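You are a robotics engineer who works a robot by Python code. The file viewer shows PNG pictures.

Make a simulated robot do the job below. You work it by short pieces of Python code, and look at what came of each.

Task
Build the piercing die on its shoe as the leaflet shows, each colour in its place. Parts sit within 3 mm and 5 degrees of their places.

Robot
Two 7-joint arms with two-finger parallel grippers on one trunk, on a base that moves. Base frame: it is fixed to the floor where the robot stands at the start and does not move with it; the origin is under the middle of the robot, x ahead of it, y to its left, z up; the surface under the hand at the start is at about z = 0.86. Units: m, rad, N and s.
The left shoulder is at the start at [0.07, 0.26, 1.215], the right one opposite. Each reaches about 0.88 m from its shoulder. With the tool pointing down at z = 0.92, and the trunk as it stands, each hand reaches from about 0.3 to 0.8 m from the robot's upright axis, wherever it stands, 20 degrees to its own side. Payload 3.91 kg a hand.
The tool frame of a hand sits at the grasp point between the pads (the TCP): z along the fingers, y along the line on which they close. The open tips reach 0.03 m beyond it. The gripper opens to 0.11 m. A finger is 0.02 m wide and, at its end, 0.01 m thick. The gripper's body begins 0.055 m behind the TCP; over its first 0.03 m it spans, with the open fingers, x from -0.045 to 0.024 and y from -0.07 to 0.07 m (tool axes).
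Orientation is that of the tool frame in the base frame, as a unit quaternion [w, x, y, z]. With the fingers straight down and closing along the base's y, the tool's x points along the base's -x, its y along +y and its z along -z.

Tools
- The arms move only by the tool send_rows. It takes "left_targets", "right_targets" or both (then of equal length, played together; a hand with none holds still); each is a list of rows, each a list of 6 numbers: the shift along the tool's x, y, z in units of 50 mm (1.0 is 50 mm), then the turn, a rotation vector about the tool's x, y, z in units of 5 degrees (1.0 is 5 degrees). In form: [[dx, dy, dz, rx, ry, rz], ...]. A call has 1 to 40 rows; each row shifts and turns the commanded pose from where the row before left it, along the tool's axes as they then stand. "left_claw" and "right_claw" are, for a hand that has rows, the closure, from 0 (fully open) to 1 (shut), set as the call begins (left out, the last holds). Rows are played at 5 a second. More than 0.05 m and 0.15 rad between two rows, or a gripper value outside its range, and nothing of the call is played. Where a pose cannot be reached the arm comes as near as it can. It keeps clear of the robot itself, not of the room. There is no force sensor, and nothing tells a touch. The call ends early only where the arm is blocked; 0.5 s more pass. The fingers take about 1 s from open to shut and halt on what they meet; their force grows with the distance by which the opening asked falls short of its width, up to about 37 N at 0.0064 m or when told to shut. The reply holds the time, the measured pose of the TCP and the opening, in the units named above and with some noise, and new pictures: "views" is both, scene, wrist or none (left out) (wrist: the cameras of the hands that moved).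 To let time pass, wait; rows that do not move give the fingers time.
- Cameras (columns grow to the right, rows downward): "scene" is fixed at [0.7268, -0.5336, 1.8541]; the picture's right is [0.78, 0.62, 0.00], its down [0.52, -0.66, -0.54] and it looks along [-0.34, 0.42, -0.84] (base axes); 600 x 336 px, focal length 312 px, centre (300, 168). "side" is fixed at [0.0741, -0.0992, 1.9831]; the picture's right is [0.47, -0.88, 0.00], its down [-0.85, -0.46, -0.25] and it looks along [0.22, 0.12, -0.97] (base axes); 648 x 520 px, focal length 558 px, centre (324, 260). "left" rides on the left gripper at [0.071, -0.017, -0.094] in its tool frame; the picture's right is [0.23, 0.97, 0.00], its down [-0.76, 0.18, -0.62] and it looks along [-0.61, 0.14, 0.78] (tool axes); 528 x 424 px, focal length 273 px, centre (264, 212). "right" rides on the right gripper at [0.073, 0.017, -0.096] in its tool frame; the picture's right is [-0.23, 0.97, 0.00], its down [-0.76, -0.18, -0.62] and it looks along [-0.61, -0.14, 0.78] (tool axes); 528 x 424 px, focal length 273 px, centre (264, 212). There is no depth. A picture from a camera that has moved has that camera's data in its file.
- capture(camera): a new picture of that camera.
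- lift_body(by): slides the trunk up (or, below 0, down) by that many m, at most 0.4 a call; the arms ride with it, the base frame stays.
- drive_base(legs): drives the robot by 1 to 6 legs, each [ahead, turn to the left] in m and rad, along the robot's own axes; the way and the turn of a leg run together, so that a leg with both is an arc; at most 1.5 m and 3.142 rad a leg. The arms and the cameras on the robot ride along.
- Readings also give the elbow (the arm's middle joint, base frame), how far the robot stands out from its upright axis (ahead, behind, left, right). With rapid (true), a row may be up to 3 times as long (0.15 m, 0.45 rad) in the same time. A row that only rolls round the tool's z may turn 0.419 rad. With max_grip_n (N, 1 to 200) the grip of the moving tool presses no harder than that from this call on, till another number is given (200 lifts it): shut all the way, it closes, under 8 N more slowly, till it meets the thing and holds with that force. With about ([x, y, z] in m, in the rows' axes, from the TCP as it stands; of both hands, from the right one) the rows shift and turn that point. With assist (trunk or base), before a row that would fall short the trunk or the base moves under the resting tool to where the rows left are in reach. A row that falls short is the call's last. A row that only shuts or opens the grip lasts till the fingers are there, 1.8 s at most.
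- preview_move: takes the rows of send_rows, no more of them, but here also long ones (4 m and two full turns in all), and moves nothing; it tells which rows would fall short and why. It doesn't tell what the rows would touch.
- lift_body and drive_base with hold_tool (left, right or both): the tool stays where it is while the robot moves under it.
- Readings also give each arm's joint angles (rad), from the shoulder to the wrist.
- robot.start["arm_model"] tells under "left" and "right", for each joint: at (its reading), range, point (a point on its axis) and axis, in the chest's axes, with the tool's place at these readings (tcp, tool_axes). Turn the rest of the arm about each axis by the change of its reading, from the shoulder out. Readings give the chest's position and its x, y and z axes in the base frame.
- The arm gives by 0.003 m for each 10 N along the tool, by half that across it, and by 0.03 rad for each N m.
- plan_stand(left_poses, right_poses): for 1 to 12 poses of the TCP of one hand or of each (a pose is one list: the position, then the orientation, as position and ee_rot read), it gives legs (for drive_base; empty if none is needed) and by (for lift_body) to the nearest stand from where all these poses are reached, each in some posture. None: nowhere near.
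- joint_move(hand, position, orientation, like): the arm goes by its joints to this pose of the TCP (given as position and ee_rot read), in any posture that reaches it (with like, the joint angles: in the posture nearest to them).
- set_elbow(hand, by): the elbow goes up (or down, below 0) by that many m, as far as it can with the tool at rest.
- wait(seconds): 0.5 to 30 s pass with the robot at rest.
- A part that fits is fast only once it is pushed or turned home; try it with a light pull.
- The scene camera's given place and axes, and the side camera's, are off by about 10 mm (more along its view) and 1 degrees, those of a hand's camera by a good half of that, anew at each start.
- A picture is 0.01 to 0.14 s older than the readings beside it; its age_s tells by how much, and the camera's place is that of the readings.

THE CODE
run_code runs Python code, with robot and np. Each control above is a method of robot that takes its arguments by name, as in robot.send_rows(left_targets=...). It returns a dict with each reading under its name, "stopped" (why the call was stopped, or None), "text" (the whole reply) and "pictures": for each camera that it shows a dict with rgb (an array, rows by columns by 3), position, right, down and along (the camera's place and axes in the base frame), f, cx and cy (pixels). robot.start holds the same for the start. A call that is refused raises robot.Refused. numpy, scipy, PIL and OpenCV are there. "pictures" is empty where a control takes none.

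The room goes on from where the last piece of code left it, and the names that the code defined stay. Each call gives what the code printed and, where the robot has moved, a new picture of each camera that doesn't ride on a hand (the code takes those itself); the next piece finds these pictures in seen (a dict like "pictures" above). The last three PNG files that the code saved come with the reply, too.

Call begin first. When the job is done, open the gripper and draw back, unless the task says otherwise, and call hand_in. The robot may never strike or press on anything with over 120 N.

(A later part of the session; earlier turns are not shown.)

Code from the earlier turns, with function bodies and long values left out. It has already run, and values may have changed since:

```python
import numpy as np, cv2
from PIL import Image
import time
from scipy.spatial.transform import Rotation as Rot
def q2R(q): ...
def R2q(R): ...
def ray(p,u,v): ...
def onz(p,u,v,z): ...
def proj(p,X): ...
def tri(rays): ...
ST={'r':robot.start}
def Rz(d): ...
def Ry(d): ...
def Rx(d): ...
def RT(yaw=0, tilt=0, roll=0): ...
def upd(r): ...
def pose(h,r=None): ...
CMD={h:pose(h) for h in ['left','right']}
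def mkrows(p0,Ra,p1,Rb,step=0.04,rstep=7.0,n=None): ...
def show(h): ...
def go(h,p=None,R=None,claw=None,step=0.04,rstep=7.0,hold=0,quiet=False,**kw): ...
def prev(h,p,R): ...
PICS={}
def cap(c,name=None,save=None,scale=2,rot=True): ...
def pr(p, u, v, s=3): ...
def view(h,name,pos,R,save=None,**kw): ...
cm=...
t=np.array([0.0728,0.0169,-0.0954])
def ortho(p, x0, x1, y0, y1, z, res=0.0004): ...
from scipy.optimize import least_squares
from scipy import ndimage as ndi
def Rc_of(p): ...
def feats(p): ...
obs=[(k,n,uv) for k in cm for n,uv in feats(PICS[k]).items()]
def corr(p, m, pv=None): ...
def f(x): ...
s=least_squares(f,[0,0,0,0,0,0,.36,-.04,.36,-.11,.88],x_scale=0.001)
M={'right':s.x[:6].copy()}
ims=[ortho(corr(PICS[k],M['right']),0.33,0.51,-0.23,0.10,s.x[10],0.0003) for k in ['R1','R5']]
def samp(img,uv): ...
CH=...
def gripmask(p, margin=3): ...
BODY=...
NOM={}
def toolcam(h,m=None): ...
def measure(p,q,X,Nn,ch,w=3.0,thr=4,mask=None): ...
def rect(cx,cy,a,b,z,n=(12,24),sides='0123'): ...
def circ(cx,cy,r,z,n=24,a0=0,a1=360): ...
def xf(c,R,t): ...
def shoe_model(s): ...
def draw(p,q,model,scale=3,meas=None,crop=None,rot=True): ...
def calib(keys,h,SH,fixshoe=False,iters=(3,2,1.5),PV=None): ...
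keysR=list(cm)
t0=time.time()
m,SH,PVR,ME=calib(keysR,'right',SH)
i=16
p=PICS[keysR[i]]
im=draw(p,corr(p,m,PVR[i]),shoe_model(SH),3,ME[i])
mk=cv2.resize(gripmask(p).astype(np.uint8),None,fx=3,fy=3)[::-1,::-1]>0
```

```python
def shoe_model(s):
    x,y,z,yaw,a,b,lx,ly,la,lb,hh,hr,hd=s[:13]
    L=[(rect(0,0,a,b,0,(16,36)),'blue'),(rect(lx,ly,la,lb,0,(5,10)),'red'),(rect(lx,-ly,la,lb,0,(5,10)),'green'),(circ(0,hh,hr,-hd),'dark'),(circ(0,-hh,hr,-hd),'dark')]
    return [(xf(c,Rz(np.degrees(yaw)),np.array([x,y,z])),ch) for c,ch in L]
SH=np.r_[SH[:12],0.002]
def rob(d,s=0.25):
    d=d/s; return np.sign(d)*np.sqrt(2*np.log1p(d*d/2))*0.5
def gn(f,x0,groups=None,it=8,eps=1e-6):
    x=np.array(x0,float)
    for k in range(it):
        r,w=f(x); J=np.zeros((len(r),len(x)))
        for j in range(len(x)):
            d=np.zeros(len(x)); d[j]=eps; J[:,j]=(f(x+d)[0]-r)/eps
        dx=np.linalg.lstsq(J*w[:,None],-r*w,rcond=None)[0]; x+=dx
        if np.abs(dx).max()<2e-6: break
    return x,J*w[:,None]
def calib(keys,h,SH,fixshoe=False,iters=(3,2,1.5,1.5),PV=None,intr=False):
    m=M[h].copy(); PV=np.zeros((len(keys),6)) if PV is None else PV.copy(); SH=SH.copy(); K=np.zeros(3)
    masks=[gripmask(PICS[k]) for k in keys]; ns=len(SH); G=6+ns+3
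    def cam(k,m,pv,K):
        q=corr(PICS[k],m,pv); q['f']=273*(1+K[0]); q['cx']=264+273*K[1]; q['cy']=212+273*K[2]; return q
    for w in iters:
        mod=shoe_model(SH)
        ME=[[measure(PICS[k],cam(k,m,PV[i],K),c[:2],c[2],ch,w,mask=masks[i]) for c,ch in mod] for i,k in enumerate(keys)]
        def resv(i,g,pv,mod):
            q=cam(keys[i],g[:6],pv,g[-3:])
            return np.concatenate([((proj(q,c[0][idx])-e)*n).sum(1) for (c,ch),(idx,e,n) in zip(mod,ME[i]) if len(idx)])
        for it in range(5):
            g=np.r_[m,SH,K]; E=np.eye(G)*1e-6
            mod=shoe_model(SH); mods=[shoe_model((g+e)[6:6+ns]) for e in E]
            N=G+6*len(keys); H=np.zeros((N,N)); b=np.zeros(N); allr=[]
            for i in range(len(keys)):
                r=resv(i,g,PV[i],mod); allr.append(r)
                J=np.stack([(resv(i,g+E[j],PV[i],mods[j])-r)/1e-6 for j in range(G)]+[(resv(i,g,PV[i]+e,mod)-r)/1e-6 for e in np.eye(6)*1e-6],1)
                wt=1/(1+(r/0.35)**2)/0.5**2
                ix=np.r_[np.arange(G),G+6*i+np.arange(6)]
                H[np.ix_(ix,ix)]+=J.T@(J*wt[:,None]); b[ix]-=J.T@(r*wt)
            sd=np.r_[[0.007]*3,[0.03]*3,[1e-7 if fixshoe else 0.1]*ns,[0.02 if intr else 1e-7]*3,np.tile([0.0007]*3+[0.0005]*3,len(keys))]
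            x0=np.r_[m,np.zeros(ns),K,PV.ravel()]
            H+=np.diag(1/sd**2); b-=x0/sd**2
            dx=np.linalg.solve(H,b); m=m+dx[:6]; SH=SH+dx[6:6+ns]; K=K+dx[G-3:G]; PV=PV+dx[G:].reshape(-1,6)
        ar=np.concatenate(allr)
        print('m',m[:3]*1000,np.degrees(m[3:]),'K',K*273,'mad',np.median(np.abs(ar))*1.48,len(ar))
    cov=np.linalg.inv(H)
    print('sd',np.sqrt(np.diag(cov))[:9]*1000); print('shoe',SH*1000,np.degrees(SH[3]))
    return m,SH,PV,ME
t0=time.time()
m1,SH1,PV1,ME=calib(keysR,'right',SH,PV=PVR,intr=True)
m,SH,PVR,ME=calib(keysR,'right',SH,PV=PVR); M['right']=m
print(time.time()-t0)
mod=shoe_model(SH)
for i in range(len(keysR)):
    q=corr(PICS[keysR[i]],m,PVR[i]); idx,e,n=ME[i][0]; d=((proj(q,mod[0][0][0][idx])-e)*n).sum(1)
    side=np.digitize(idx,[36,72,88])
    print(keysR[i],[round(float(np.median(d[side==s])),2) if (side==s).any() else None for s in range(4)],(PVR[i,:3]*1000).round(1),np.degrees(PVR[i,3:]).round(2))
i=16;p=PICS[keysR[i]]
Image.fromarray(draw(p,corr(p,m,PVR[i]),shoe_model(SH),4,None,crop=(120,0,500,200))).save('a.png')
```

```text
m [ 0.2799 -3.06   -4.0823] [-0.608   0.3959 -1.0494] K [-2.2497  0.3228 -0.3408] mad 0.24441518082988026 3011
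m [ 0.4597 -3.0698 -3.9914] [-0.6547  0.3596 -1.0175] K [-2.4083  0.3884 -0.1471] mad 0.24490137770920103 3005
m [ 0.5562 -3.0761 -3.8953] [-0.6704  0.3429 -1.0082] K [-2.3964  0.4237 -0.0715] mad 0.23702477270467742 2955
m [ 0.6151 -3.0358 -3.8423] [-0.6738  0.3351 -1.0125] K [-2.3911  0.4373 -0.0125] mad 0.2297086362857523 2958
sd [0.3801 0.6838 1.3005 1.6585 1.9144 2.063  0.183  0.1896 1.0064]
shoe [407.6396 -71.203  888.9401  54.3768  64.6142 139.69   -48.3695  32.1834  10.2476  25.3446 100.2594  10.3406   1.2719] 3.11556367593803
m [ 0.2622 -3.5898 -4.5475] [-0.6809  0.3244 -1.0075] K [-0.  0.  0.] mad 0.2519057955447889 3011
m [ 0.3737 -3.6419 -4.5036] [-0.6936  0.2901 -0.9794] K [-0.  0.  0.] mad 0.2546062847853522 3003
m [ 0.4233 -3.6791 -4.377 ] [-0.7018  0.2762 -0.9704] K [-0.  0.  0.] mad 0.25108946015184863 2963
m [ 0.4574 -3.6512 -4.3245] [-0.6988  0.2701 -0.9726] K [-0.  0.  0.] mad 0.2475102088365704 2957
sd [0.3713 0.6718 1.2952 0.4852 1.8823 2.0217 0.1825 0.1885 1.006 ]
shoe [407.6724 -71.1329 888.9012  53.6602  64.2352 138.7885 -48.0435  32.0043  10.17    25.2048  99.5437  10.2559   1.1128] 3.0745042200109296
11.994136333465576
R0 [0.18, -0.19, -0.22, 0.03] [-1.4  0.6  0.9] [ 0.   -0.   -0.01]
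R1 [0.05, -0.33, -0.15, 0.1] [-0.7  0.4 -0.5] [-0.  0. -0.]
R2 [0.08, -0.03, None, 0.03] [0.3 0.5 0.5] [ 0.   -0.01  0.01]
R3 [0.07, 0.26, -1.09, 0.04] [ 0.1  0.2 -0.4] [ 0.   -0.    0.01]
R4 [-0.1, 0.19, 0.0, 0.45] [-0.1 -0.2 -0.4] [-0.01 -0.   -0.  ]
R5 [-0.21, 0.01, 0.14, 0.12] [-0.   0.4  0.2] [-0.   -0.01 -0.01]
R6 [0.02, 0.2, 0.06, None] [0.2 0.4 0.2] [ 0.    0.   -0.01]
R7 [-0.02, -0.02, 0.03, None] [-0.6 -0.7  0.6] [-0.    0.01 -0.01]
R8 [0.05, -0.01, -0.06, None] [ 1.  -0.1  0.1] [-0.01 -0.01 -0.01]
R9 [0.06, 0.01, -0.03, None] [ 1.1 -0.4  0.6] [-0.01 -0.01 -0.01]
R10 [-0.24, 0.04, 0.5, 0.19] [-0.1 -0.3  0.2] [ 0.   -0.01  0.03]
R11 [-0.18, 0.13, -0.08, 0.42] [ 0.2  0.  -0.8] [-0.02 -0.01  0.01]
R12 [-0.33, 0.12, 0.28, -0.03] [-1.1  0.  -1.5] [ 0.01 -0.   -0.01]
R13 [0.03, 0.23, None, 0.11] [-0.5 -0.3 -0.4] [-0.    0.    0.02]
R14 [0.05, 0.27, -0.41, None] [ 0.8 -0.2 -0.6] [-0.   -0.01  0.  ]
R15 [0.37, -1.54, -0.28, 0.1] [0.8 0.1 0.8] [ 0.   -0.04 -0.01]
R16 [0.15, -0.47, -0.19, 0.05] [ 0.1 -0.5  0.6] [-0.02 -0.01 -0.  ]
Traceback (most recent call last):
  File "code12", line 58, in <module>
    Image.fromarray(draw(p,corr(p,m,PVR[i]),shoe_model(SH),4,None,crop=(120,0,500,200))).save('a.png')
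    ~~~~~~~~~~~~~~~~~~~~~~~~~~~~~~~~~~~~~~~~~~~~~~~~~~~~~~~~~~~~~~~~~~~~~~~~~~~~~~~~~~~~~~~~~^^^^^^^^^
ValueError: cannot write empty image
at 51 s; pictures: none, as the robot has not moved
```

```python
def proj(p,X):
    d=np.array(X,float)-p['position']; w=d@p['along']
    x=(d@p['right'])/w; y=(d@p['down'])/w
    k=p.get('k1',0.); r2=np.minimum(x*x+y*y,2.5); s=1+k*r2+p.get('k2',0.)*r2*r2
    return np.stack([p['cx']+p['f']*x*s,p['cy']+p['f']*y*s],-1)
def ray(p,u,v):
    xd=(u-p['cx'])/p['f']; yd=(v-p['cy'])/p['f']; x,y=xd,yd
    for _ in range(12):
        r2=x*x+y*y; s=1+p.get('k1',0.)*r2+p.get('k2',0.)*r2*r2; x,y=xd/s,yd/s
    return np.array(p['position']),np.array(p['along'])+np.array(p['right'])*x+np.array(p['down'])*y
def corr(p,m,pv=None):
    R=Rc_of(p); pos=np.array(p['position'],float)
    if pv is not None:
        pos=pos+pv[:3]; R=Rot.from_rotvec(pv[3:6]).as_matrix()@R
    pos=pos+R@m[:3]; R=R@Rot.from_rotvec(m[3:6]).as_matrix()
    q=dict(p); q.update(position=pos,right=R[:,0],down=R[:,1],along=R[:,2])
    if len(m)>6: q.update(f=273*(1+m[6]),cx=264+273*m[7],cy=212+273*m[8],k1=m[9],k2=m[10])
    return q
for h in M: M[h]=np.r_[M[h][:6],np.zeros(5)]
def calib(keys,h,SH,fixshoe=False,iters=(3,2,1.5,1.5),PV=None,ksd=(1e-7,1e-7,1e-7,0.1,1e-7),m=None,model=None):
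    model=model or shoe_model
    m=M[h].copy() if m is None else m.copy(); PV=np.zeros((len(keys),6)) if PV is None else PV.copy(); SH=SH.copy()
    masks=[gripmask(PICS[k]) for k in keys]; ns=len(SH); G=11+ns
    for w in iters:
        mod=model(SH)
        ME=[[measure(PICS[k],corr(PICS[k],m,PV[i]),c[:2],c[2],ch,w,mask=masks[i]) for c,ch in mod] for i,k in enumerate(keys)]
        def resv(i,g,pv,mod):
            q=corr(PICS[keys[i]],g[:11],pv)
            return np.concatenate([((proj(q,c[0][idx])-e)*n).sum(1) for (c,ch),(idx,e,n) in zip(mod,ME[i]) if len(idx)])
        for it in range(5):
            g=np.r_[m,SH]; E=np.eye(G)*1e-6
            mod=model(SH); mods=[model((g+e)[11:]) for e in E]
            N=G+6*len(keys); H=np.zeros((N,N)); b=np.zeros(N); allr=[]
            for i in range(len(keys)):
                r=resv(i,g,PV[i],mod); allr.append(r)
                J=np.stack([(resv(i,g+E[j],PV[i],mods[j])-r)/1e-6 for j in range(G)]+[(resv(i,g,PV[i]+e,mod)-r)/1e-6 for e in np.eye(6)*1e-6],1)
                wt=1/(1+(r/0.35)**2)/0.5**2
                ix=np.r_[np.arange(G),G+6*i+np.arange(6)]
                H[np.ix_(ix,ix)]+=J.T@(J*wt[:,None]); b[ix]-=J.T@(r*wt)
            sd=np.r_[[0.007]*3,[0.03]*3,ksd,[1e-7 if fixshoe else 0.1]*ns,np.tile([0.0007]*3+[0.0005]*3,len(keys))]
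            x0=np.r_[m,np.zeros(ns),PV.ravel()]
            H+=np.diag(1/sd**2); b-=x0/sd**2
            dx=np.linalg.solve(H,b); m=m+dx[:11]; SH=SH+dx[11:G]; PV=PV+dx[G:].reshape(-1,6)
    ar=np.concatenate(allr)
    print('m',m[:3]*1000,np.degrees(m[3:6]),'K',m[6:9]*273,m[9:],'mad',np.median(np.abs(ar))*1.48,len(ar))
    cov=np.linalg.inv(H)
    print('sd',np.sqrt(np.diag(cov))[:14]*1000); print('shoe',SH*1000,np.degrees(SH[3]))
    return m,SH,PV,ME
m1,SH1,PV1,ME=calib(keysR,'right',SH,PV=PVR,ksd=(.02,.02,.02,.1,.1))
m,SH,PVR,ME=calib(keysR,'right',SH,PV=PVR); M['right']=m
mod=shoe_model(SH)
for i in range(len(keysR)):
    q=corr(PICS[keysR[i]],m,PVR[i]); idx,e,n=ME[i][0]; d=((proj(q,mod[0][0][0][idx])-e)*n).sum(1)
    side=np.digitize(idx,[36,72,88])
    print(keysR[i],[round(float(np.median(d[side==s])),2) if (side==s).any() else None for s in range(4)],(PVR[i,:3]*1000).round(1),np.degrees(PVR[i,3:]).round(2))
def draw(p,q,model,scale=3,meas=None,box=None,rot=True,rad=10):
    im=np.array(Image.fromarray(p['rgb']).resize((p['rgb'].shape[1]*scale,p['rgb'].shape[0]*scale),Image.BICUBIC))
    for c,ch in model:
        for u in proj(q,c[0]):
            if np.all(np.abs(u)<2000): cv2.circle(im,(int(round(u[0]*scale*8-4)),int(round(u[1]*scale*8-4))),rad,(255,255,0),-1,cv2.LINE_AA,3)
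    if meas:
        for m in meas:
            for u in m[1]: cv2.circle(im,(int(round(u[0]*scale*8-4)),int(round(u[1]*scale*8-4))),8,(255,0,255),-1,cv2.LINE_AA,3)
    if box: im=im[max(0,box[1])*scale:box[3]*scale,max(0,box[0])*scale:box[2]*scale]
    return im[::-1,::-1].copy() if rot else im
i=16;p=PICS[keysR[i]]
Image.fromarray(draw(p,corr(p,m,PVR[i]),shoe_model(SH),4,None,box=(120,0,500,200))).save('a.png')
```

```text
m [ 0.6568 -3.1252 -4.4394] [-0.5731  0.2995 -0.9656] K [-1.6433  0.3877 -0.4373] [ 0.0085 -0.0042] mad 0.22873978688548574 2955
sd [0.3797 0.6845 1.3158 1.7861 1.9023 2.0423 2.4022 0.6783 1.8145 3.0802 2.6146 0.183  0.1897 1.0061]
shoe [407.6416 -71.172  888.9221  53.4577  64.5065 139.3917 -48.3057  32.1389  10.2341  25.3062 100.0768  10.3186   1.2401] 3.062898187933081
m [ 0.4094 -3.384  -5.1182] [-0.6528  0.2743 -0.9502] K [-0.  0.  0.] [ 0.0078 -0.    ] mad 0.2367931446702227 2946
sd [0.3686 0.6725 1.2995 0.4965 1.8546 1.9882 0.0001 0.0001 0.0001 1.051  0.0001 0.1824 0.1885 1.0055]
shoe [407.6703 -71.124  888.9116  53.3969  64.2587 138.7863 -48.1124  32.0228  10.1901  25.212   99.687   10.2769   1.2234] 3.0594154338861537
R0 [0.31, -0.1, -0.29, -0.03] [-1.5  0.7  1. ] [ 0.   -0.   -0.01]
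R1 [0.11, -0.21, -0.19, 0.02] [-0.7  0.4 -0.4] [-0.    0.   -0.01]
R2 [0.08, -0.09, None, -0.0] [0.3 0.5 0.5] [-0.   -0.    0.02]
R3 [0.09, 0.24, -0.37, -0.0] [ 0.   0.  -0.5] [ 0.   -0.    0.01]
R4 [-0.09, 0.2, 0.09, 0.25] [-0.1 -0.2 -0.2] [-0.01 -0.   -0.  ]
R5 [-0.22, 0.07, 0.03, 0.18] [0.  0.4 0.3] [-0.   -0.01 -0.  ]
R6 [-0.05, 0.14, 0.02, None] [0.2 0.5 0.2] [ 0.    0.   -0.01]
R7 [-0.03, -0.07, 0.02, None] [-0.6 -0.6  0.5] [-0.    0.01 -0.02]
R8 [0.01, -0.1, -0.06, None] [ 1.  -0.  -0.1] [-0.01 -0.   -0.02]
R9 [0.03, -0.07, -0.02, None] [ 1.1 -0.3  0.5] [-0.01 -0.01 -0.02]
R10 [-0.48, 0.04, 0.33, 0.35] [-0.  -0.3  0.3] [ 0.   -0.02  0.03]
R11 [-0.16, 0.18, -0.14, 0.39] [ 0.3 -0.  -0.7] [-0.01 -0.01  0.01]
R12 [-0.46, 0.14, 0.19, 0.02] [-1.  -0.1 -1.3] [ 0. -0. -0.]
R13 [-0.01, 0.2, None, 0.07] [-0.6 -0.5 -0.7] [0.   0.01 0.02]
R14 [0.0, 0.19, -0.15, None] [ 0.7 -0.2 -0.7] [-0.   -0.01  0.  ]
R15 [0.44, -1.45, -0.18, 0.06] [0.7 0.1 0.8] [ 0.   -0.03 -0.  ]
R16 [0.16, -0.8, -0.22, 0.03] [ 0.  -0.4  0.6] [-0.02 -0.01 -0.  ]
at 51 s; pictures: a.png
```

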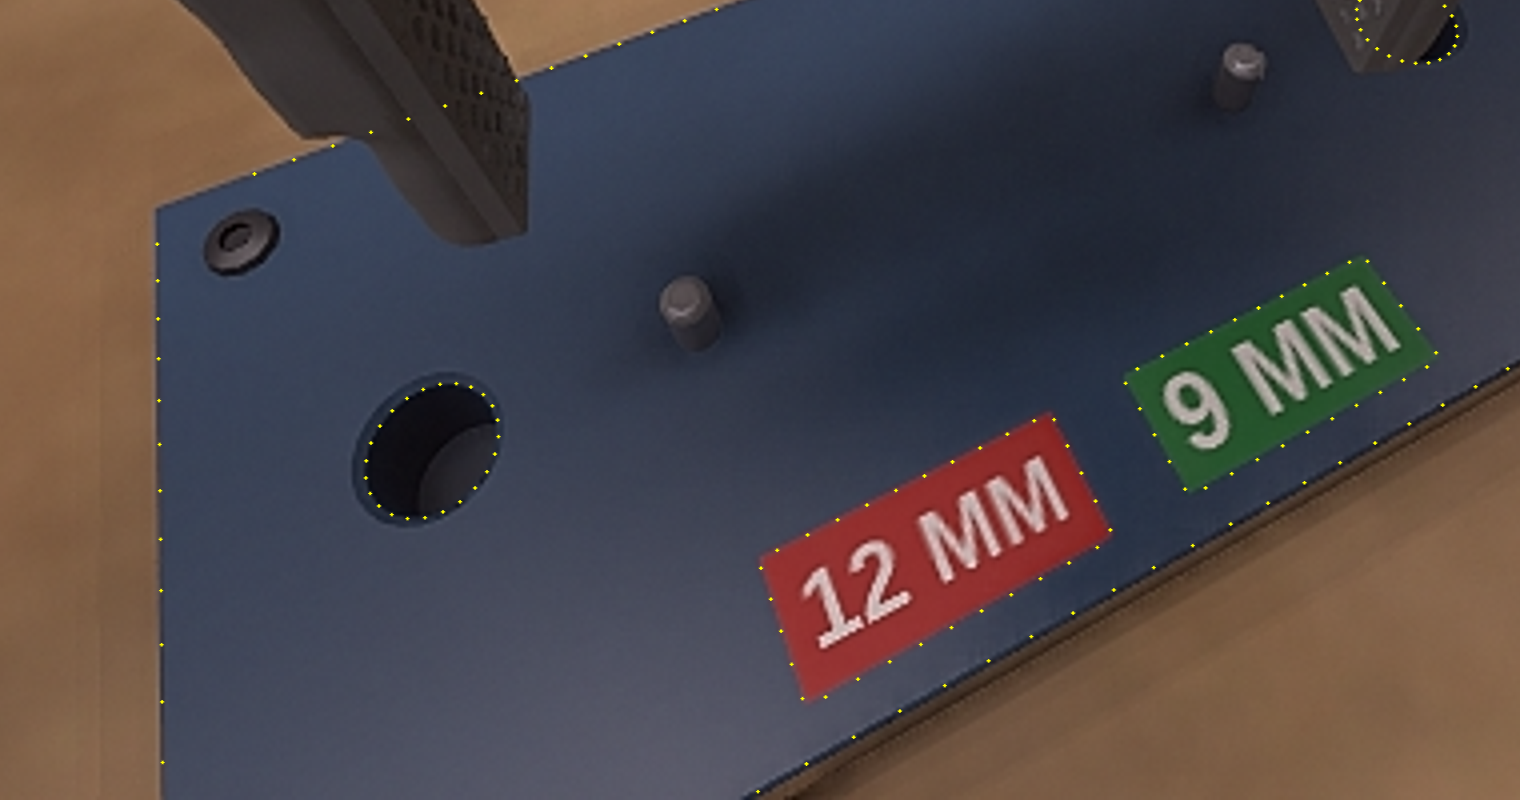

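```python
def shoe_model(s):
    x,y,z,yaw,a,b,lx,ly,la,lb,hh,hr,hd,bev=s[:14]
    L=[(rect(0,0,a,b,-bev,(16,36)),'blue'),(rect(lx,ly,la,lb,0,(5,10)),'red'),(rect(lx,-ly,la,lb,0,(5,10)),'green'),(circ(0,hh,hr,-hd),'dark'),(circ(0,-hh,hr,-hd),'dark')]
    return [(xf(c,Rz(np.degrees(yaw)),np.array([x,y,z])),ch) for c,ch in L]
SH=np.r_[SH[:13],0.001]
m0=np.r_[m[:6],np.zeros(5)]
m1,SH1,PV1,ME=calib(keysR,'right',SH,PV=PVR,ksd=(.02,.02,.02,.1,.1),m=m0)
m,SH,PVR,ME=calib(keysR,'right',SH,PV=PVR,ksd=[1e-7]*5,m=m0); M['right']=m
mod=shoe_model(SH)
for i in range(len(keysR)):
    q=corr(PICS[keysR[i]],m,PVR[i]); idx,e,n=ME[i][0]; d=((proj(q,mod[0][0][0][idx])-e)*n).sum(1)
    side=np.digitize(idx,[36,72,88])
    print(keysR[i],[round(float(np.median(d[side==s])),2) if (side==s).any() else None for s in range(4)],(PVR[i,:3]*1000).round(1),np.degrees(PVR[i,3:]).round(2))
# finger check in tool frame
q=toolcam('right'); print(q['position'])
p=PICS['R16']
mod=[((np.array([[x,s*0.0551,z] for s in(-1,1) for x in (-0.01,0,0.01) for z in np.arange(-0.03,0.0301,0.005)]),),None)]
Image.fromarray(draw(p,q,mod,4,None,box=(100,110,480,320))).save('a.png')
```

```text
m [ 0.4636 -2.9958 -2.644 ] [-0.5963  0.331  -1.0002] K [-1.6353  0.2723  0.4179] [-0.0053  0.001 ] mad 0.1526903708250753 2963
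sd [0.3585 0.6814 1.3034 1.7157 1.7504 1.8621 2.2351 0.6712 1.7744 2.7329 2.2569 0.1823 0.189  1.0056]
shoe [407.5433 -71.205  889.0166  54.3733  64.6354 139.8997 -47.9574  31.9594  10.1734  25.1726  99.9471  10.2783   2.1395   1.7995] 3.115359676420485
m [ 0.3991 -3.1077 -3.4047] [-0.4815  0.2879 -0.9832] K [-0.  0.  0.] [0. 0.] mad 0.16483223827402668 2957
sd [0.3484 0.6718 1.2889 0.4912 1.7362 1.8684 0.0001 0.0001 0.0001 0.0001 0.0001 0.1819 0.1881 1.0047]
shoe [407.5599 -71.1487 889.0311  54.1168  64.4279 139.3025 -47.8298  31.8601  10.1426  25.0953  99.5532  10.2309   2.0164   1.7688] 3.1006653664654644
R0 [0.08, 0.01, -0.13, -0.03] [-1.6  0.6  0.8] [ 0.    0.   -0.01]
R1 [-0.02, -0.11, -0.06, 0.13] [-0.9  0.3 -0.4] [-0.    0.01 -0.  ]
R2 [0.06, 0.13, None, 0.07] [0.3 0.2 0.2] [-0.01 -0.    0.01]
R3 [0.11, 0.26, 0.03, -0.05] [ 0.  -0.2 -0.2] [0.   0.   0.01]
R4 [-0.06, 0.06, 0.1, 0.3] [ 0.  -0.3  0.1] [-0.01 -0.   -0.01]
R5 [-0.06, -0.04, 0.03, 0.07] [0.1 0.4 0.4] [-0.   -0.   -0.01]
R6 [0.1, 0.02, -0.02, None] [0.2 0.6 0.4] [ 0.    0.   -0.01]
R7 [-0.01, 0.07, 0.03, None] [-0.7 -0.2  0.4] [ 0.    0.01 -0.01]
R8 [-0.01, 0.04, -0.06, None] [ 0.8  0.1 -0.2] [ 0.   -0.   -0.01]
R9 [0.12, 0.0, -0.28, None] [ 0.8  0.1 -0. ] [-0.01  0.   -0.02]
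R10 [-0.05, -0.09, 0.08, 0.05] [ 0.4 -0.2  0.5] [ 0.01 -0.01  0.04]
R11 [-0.0, 0.01, -0.12, 0.04] [ 0.5  0.2 -0.6] [-0.   -0.01 -0.  ]
R12 [-0.12, -0.03, 0.04, 0.21] [-0.9 -0.3 -1.4] [-0.01  0.   -0.  ]
R13 [0.11, 0.2, None, -0.03] [-0.5 -0.5 -0.5] [-0.    0.01  0.01]
R14 [0.04, 0.19, -0.06, None] [ 0.7 -0.5 -0.3] [-0.01 -0.01  0.  ]
R15 [-0.05, -0.04, 0.13, 0.09] [1.  0.  0.4] [-0.    0.    0.02]
R16 [0.02, -0.07, -0.06, -0.08] [-0.2 -0.5  0.5] [-0.01 -0.   -0.01]
[ 0.0771  0.0183 -0.0962]
at 51 s; pictures: a.png
```

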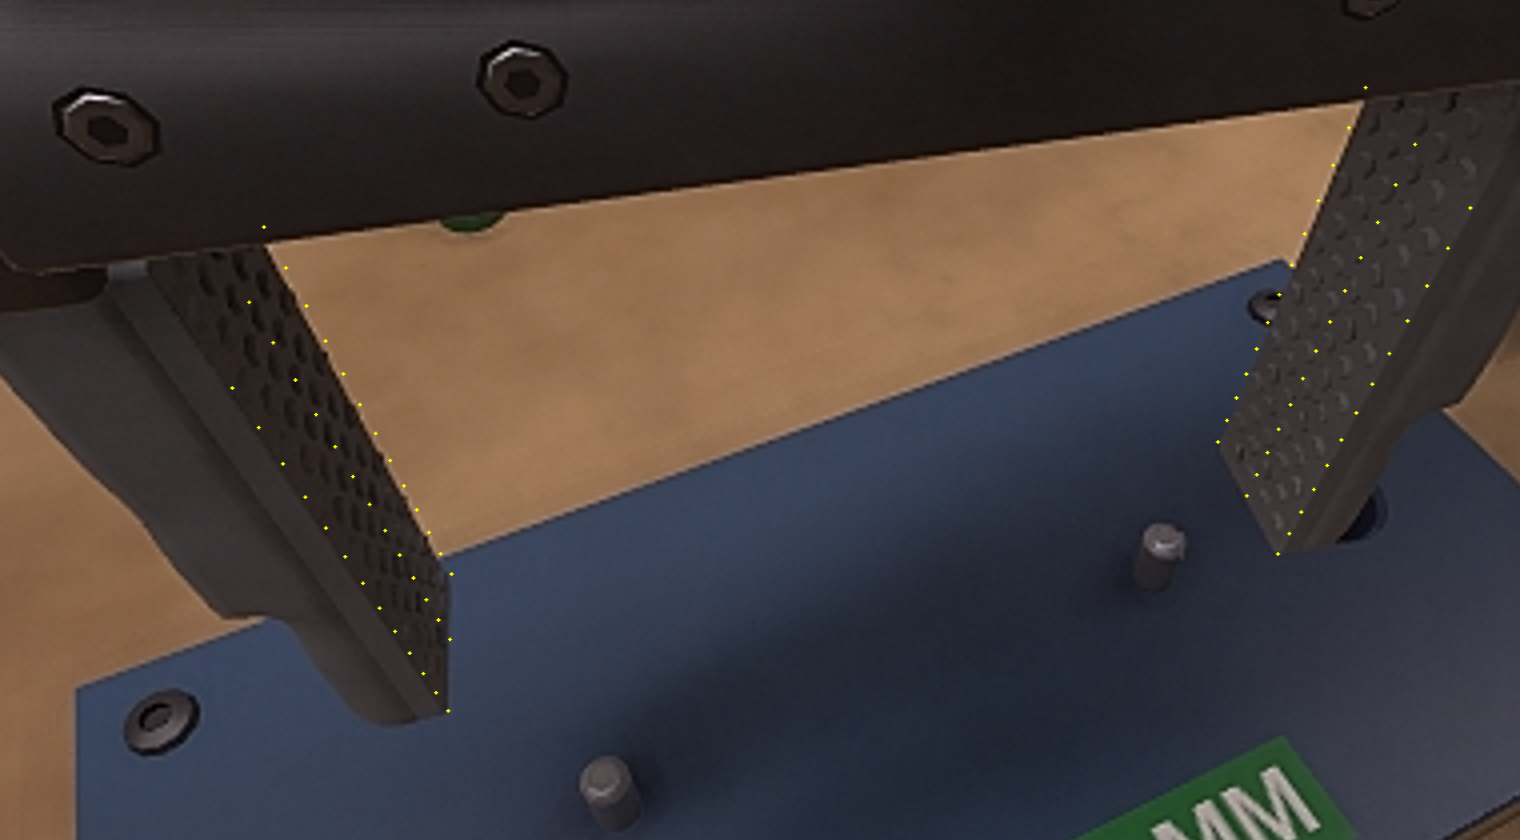

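```python
M['right']=m1; SH=SH1; PVR=PV1
for i,k in enumerate(keysR): PICS[k]['pv']=PVR[i]
def Q(p):
    if isinstance(p,str): p=PICS[p]
    return corr(p,M[p['cam']],p.get('pv'))
SR=Rz(np.degrees(SH[3])); SC=SH[:3].copy(); SYAW=np.degrees(SH[3])
def shoe(u,v,w=0): return SC+SR@np.array([u,v,w])
def cyl(q,c,r,z0,z1,n=10):
    # silhouette lines of an upright cylinder as seen from q
    d=np.array(q['position'][:2])-c[:2]; D=np.linalg.norm(d); a=np.arctan2(d[1],d[0]); b=np.arccos(min(r/D,1))
    P=[];N=[]
    for s in(-1,1):
        nn=np.array([np.cos(a+s*b),np.sin(a+s*b),0])
        for z in np.linspace(z0,z1,n): P.append(np.array([c[0],c[1],z])+r*nn); N.append(nn)
    return np.array(P),np.tile([0,0,1.],(len(P),1)),np.array(N)
def crop(p,q,model,X,half=25,scale=8,rad=8,meas=None):
    u=proj(q,X).astype(int); 
    im=draw(p,q,model,scale,meas,rot=False,rad=rad)
    pad=half*scale+400*scale*0
    im=cv2.copyMakeBorder(im,pad,pad,pad,pad,cv2.BORDER_CONSTANT)
    u=np.clip(u,0,[p['rgb'].shape[1],p['rgb'].shape[0]])
    return im[u[1]*scale:u[1]*scale+2*pad,u[0]*scale:u[0]*scale+2*pad][::-1,::-1]
def gam(im,g=0.7): return (255*(im/255.)**g).astype(np.uint8)
rows=[]
for s in(1,-1):
    c=shoe(0,s*0.057); row=[]
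    for k in ['R8','R9','R10','R13','R16']:
        mod=[(circ(c[0],c[1],0.004,SC[2]-0.0005,12),0),(circ(c[0],c[1],0.004,SC[2]+0.014,12),0)]
        row.append(gam(crop(PICS[k],Q(k),mod,c+[0,0,0.007],18,8)))
    rows.append(np.hstack(row))
Image.fromarray(np.vstack(rows)).save('a.png')
go('right',[0.40,-0.061,1.04],RT(-10,0))
view('right','D1',[0.40,-0.39,1.04],RT(-10,0),'b.png')
view('right','D2',[0.42,-0.38,1.04],RT(-87,0),'c.png')
print(ST['r']['text'])
```

```text
right pos [ 0.3999 -0.0603  1.0373] err mm [-0.1  0.7 -2.7] rot err deg [0.01 0.11 0.02] gap 0.1102 t 52.1
right pos [ 0.3968 -0.291   1.0408] err mm [-3.2 99.   0.8] rot err deg [ 0.09 -0.24 -0.33] gap 0.1102 t 54.6
right pos [ 0.4162 -0.2807  1.0381] err mm [-3.8 99.3 -1.9] rot err deg [-0.08 -0.08 -0.25] gap 0.1102 t 58.0
time: 58.5
left_position: [0.4775, 0.3569, 1.1501]
left_ee_rot: [0.0, 0.0, 1.0, -0.003]
left_finger_gap: 0.11
left_joint angles: [2.449, 0.74, -2.248, 1.888, -1.358, 0.572, 2.564]
left_elbow: [0.2714, 0.4975, 1.4283]
right_position: [0.4161, -0.2808, 1.038]
right_ee_rot: [0.001, 0.69, 0.724, 0.0]
right_finger_gap: 0.1102
right_joint angles: [2.15, 0.738, -2.046, 2.283, -1.25, 0.272, -1.7]
right_elbow: [0.3266, -0.4928, 1.3651]
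trunk travel left (down, up): [-0.725, 0.215]
robot x, y, heading: [0.0021, -0.0009, -0.001]
stands out: [0.53, 0.284, 0.579, 0.572]
chest position: [0.0, -0.0005, 1.2136]
chest axes: [[1.0, 0.0, -0.0001], [0.0, 1.0, 0.0], [0.0001, 0.0, 1.0]]
at 59 s; pictures: scene, side, a.png, b.png, c.png
```

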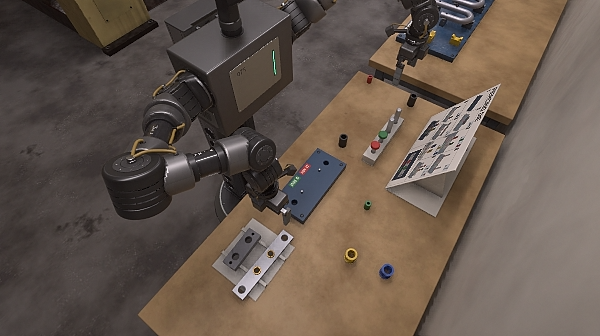

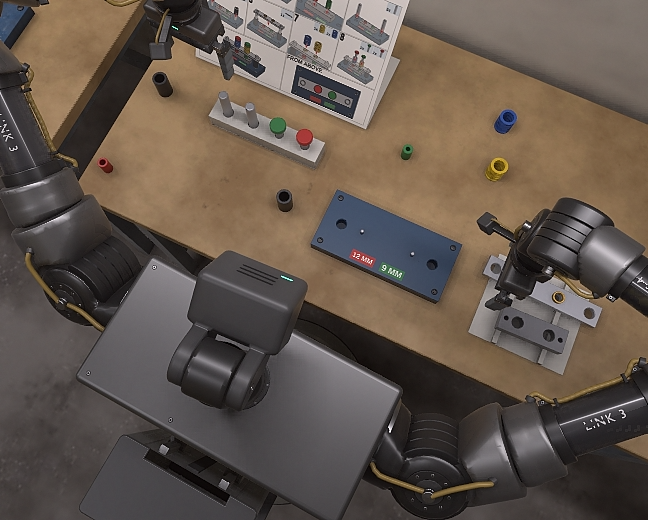

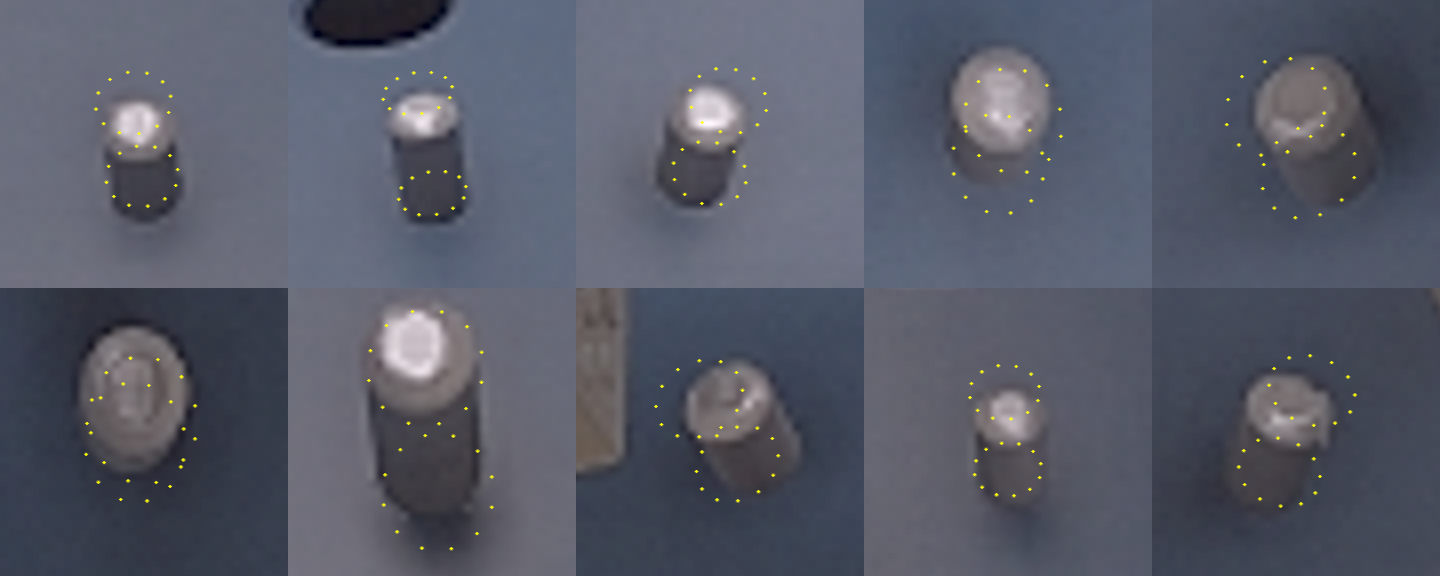

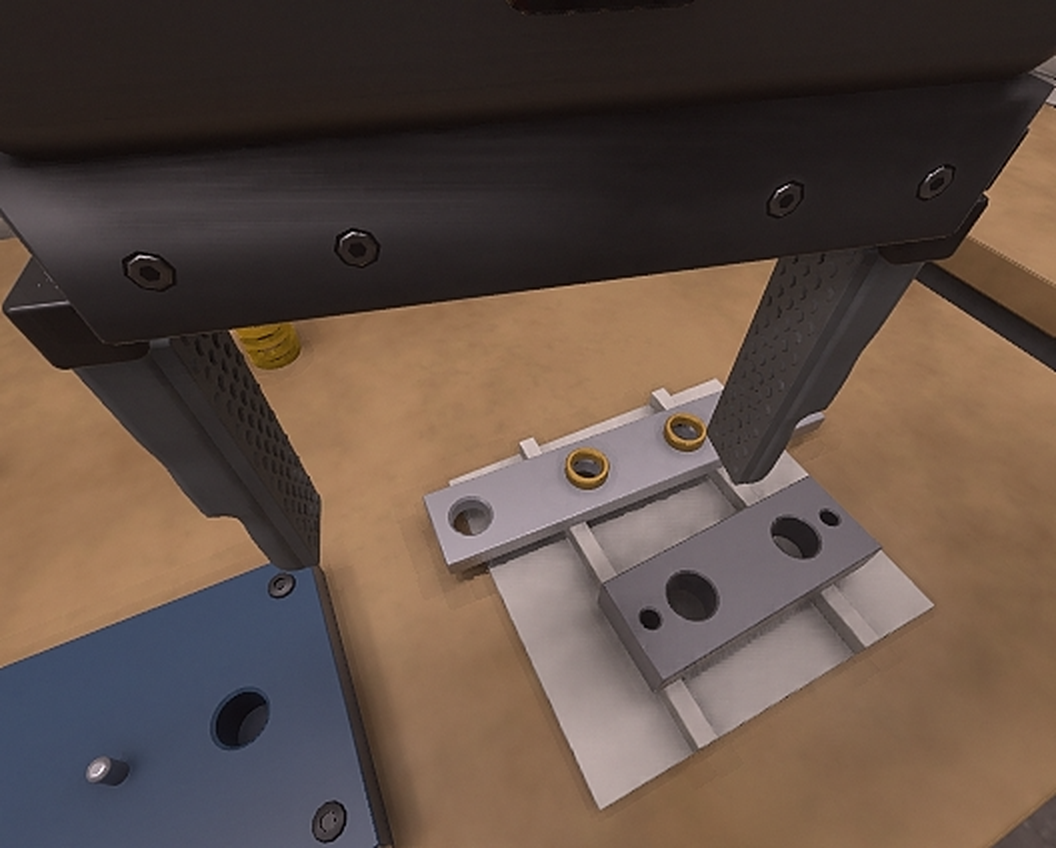

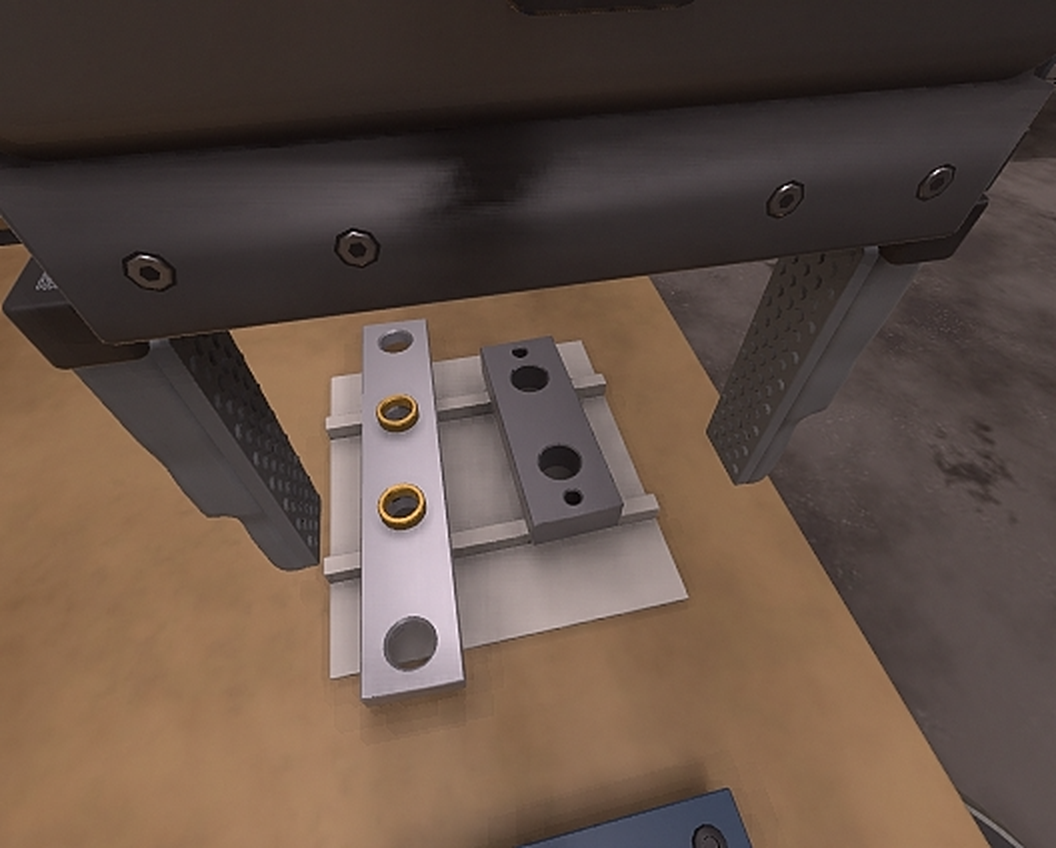

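```python
CMD['right']=(np.array([0.4175,-0.2812,1.0395]),CMD['right'][1])
r=prev('right',[0.39,-0.39,1.04],RT(-87,0))
print({k:v for k,v in r.items() if k not in('pictures','text')})
r=prev('right',[0.39,-0.39,0.92],RT(-87,0))
LOG=[]
def go(h,p=None,R=None,claw=None,step=0.04,rstep=7.0,hold=0,quiet=False,tol=0.006,**kw):
    p0,Ra=CMD[h]
    p=p0 if p is None else np.array(p,float); R=Ra if R is None else R
    rows=mkrows(p0,Ra,p,R,step,rstep)+[[0.]*6]*hold
    while rows:
        a={h+'_targets':rows[:40]}; rows=rows[40:]
        if claw is not None: a[h+'_claw']=claw
        r=upd(robot.send_rows(**a,**kw)); LOG.append(r['text'])
        if r.get('stopped'):
            print(r['text']); CMD[h]=pose(h); raise RuntimeError('stopped')
    CMD[h]=(p,R)
    if not quiet: show(h)
    pm,Rm=pose(h)
    if np.linalg.norm(pm-p)>tol or Rot.from_matrix(Rm@R.T).magnitude()>0.04:
        print(r['text']); CMD[h]=pose(h); raise RuntimeError('off target')
    return r
```

```text
every row is in reach
{'stopped': None, 'every row is in reach': ''}
every row is in reach
at 59 s; pictures: scene, side
```

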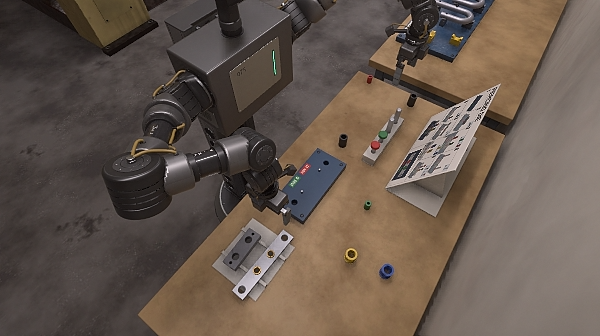

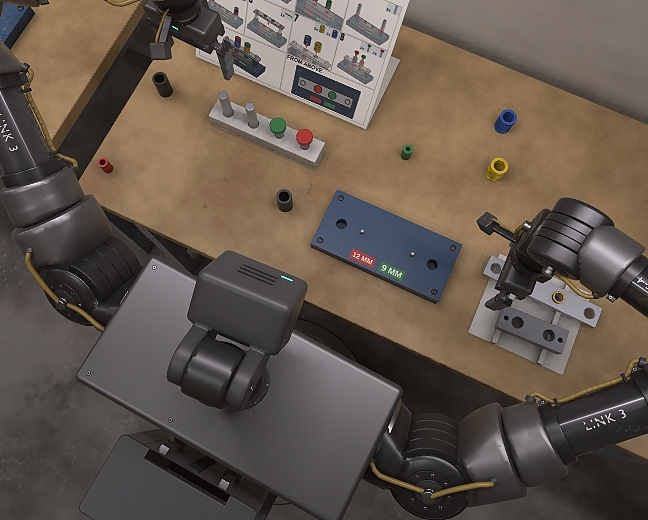

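```python
view('right','D3',[0.39,-0.385,1.0],RT(-87,0),'a.png')
view('right','D4',[0.44,-0.385,1.03],RT(-177,0),'b.png')
view('right','D5',[0.43,-0.41,1.03],RT(-267,0),'c.png')
print(ST['r']['text'])
```

```text
right pos [ 0.3901 -0.387   0.9971] err mm [ 0.1 -2.  -2.9] rot err deg [-0.08 -0.08 -0.25] gap 0.1102 t 59.8
right pos [ 0.4391 -0.385   1.0282] err mm [-0.9  0.  -1.8] rot err deg [-0.11 -0.   -0.14] gap 0.1102 t 63.4
right pos [ 0.4287 -0.4102  1.0276] err mm [-1.3 -0.2 -2.4] rot err deg [ 0.09 -0.24 -0.25] gap 0.1102 t 67.0
time: 67.5
left_position: [0.4774, 0.3569, 1.1502]
left_ee_rot: [0.0, 0.0, 1.0, -0.003]
left_finger_gap: 0.11
left_joint angles: [2.447, 0.74, -2.248, 1.89, -1.356, 0.571, 2.566]
left_elbow: [0.2759, 0.4962, 1.4282]
right_position: [0.4288, -0.4099, 1.0277]
right_ee_rot: [-0.002, 0.725, -0.689, 0.001]
right_finger_gap: 0.1102
right_joint angles: [2.204, 1.026, -2.171, 2.103, -1.374, 0.244, 0.955]
right_elbow: [0.2567, -0.5734, 1.3274]
trunk travel left (down, up): [-0.725, 0.215]
robot x, y, heading: [0.0021, -0.0009, -0.001]
stands out: [0.53, 0.284, 0.58, 0.65]
chest position: [0.0002, -0.0001, 1.2153]
chest axes: [[1.0, 0.0, -0.0001], [0.0, 1.0, 0.0], [0.0001, 0.0, 1.0]]
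at 68 s; pictures: scene, side, a.png, b.png, c.png
```

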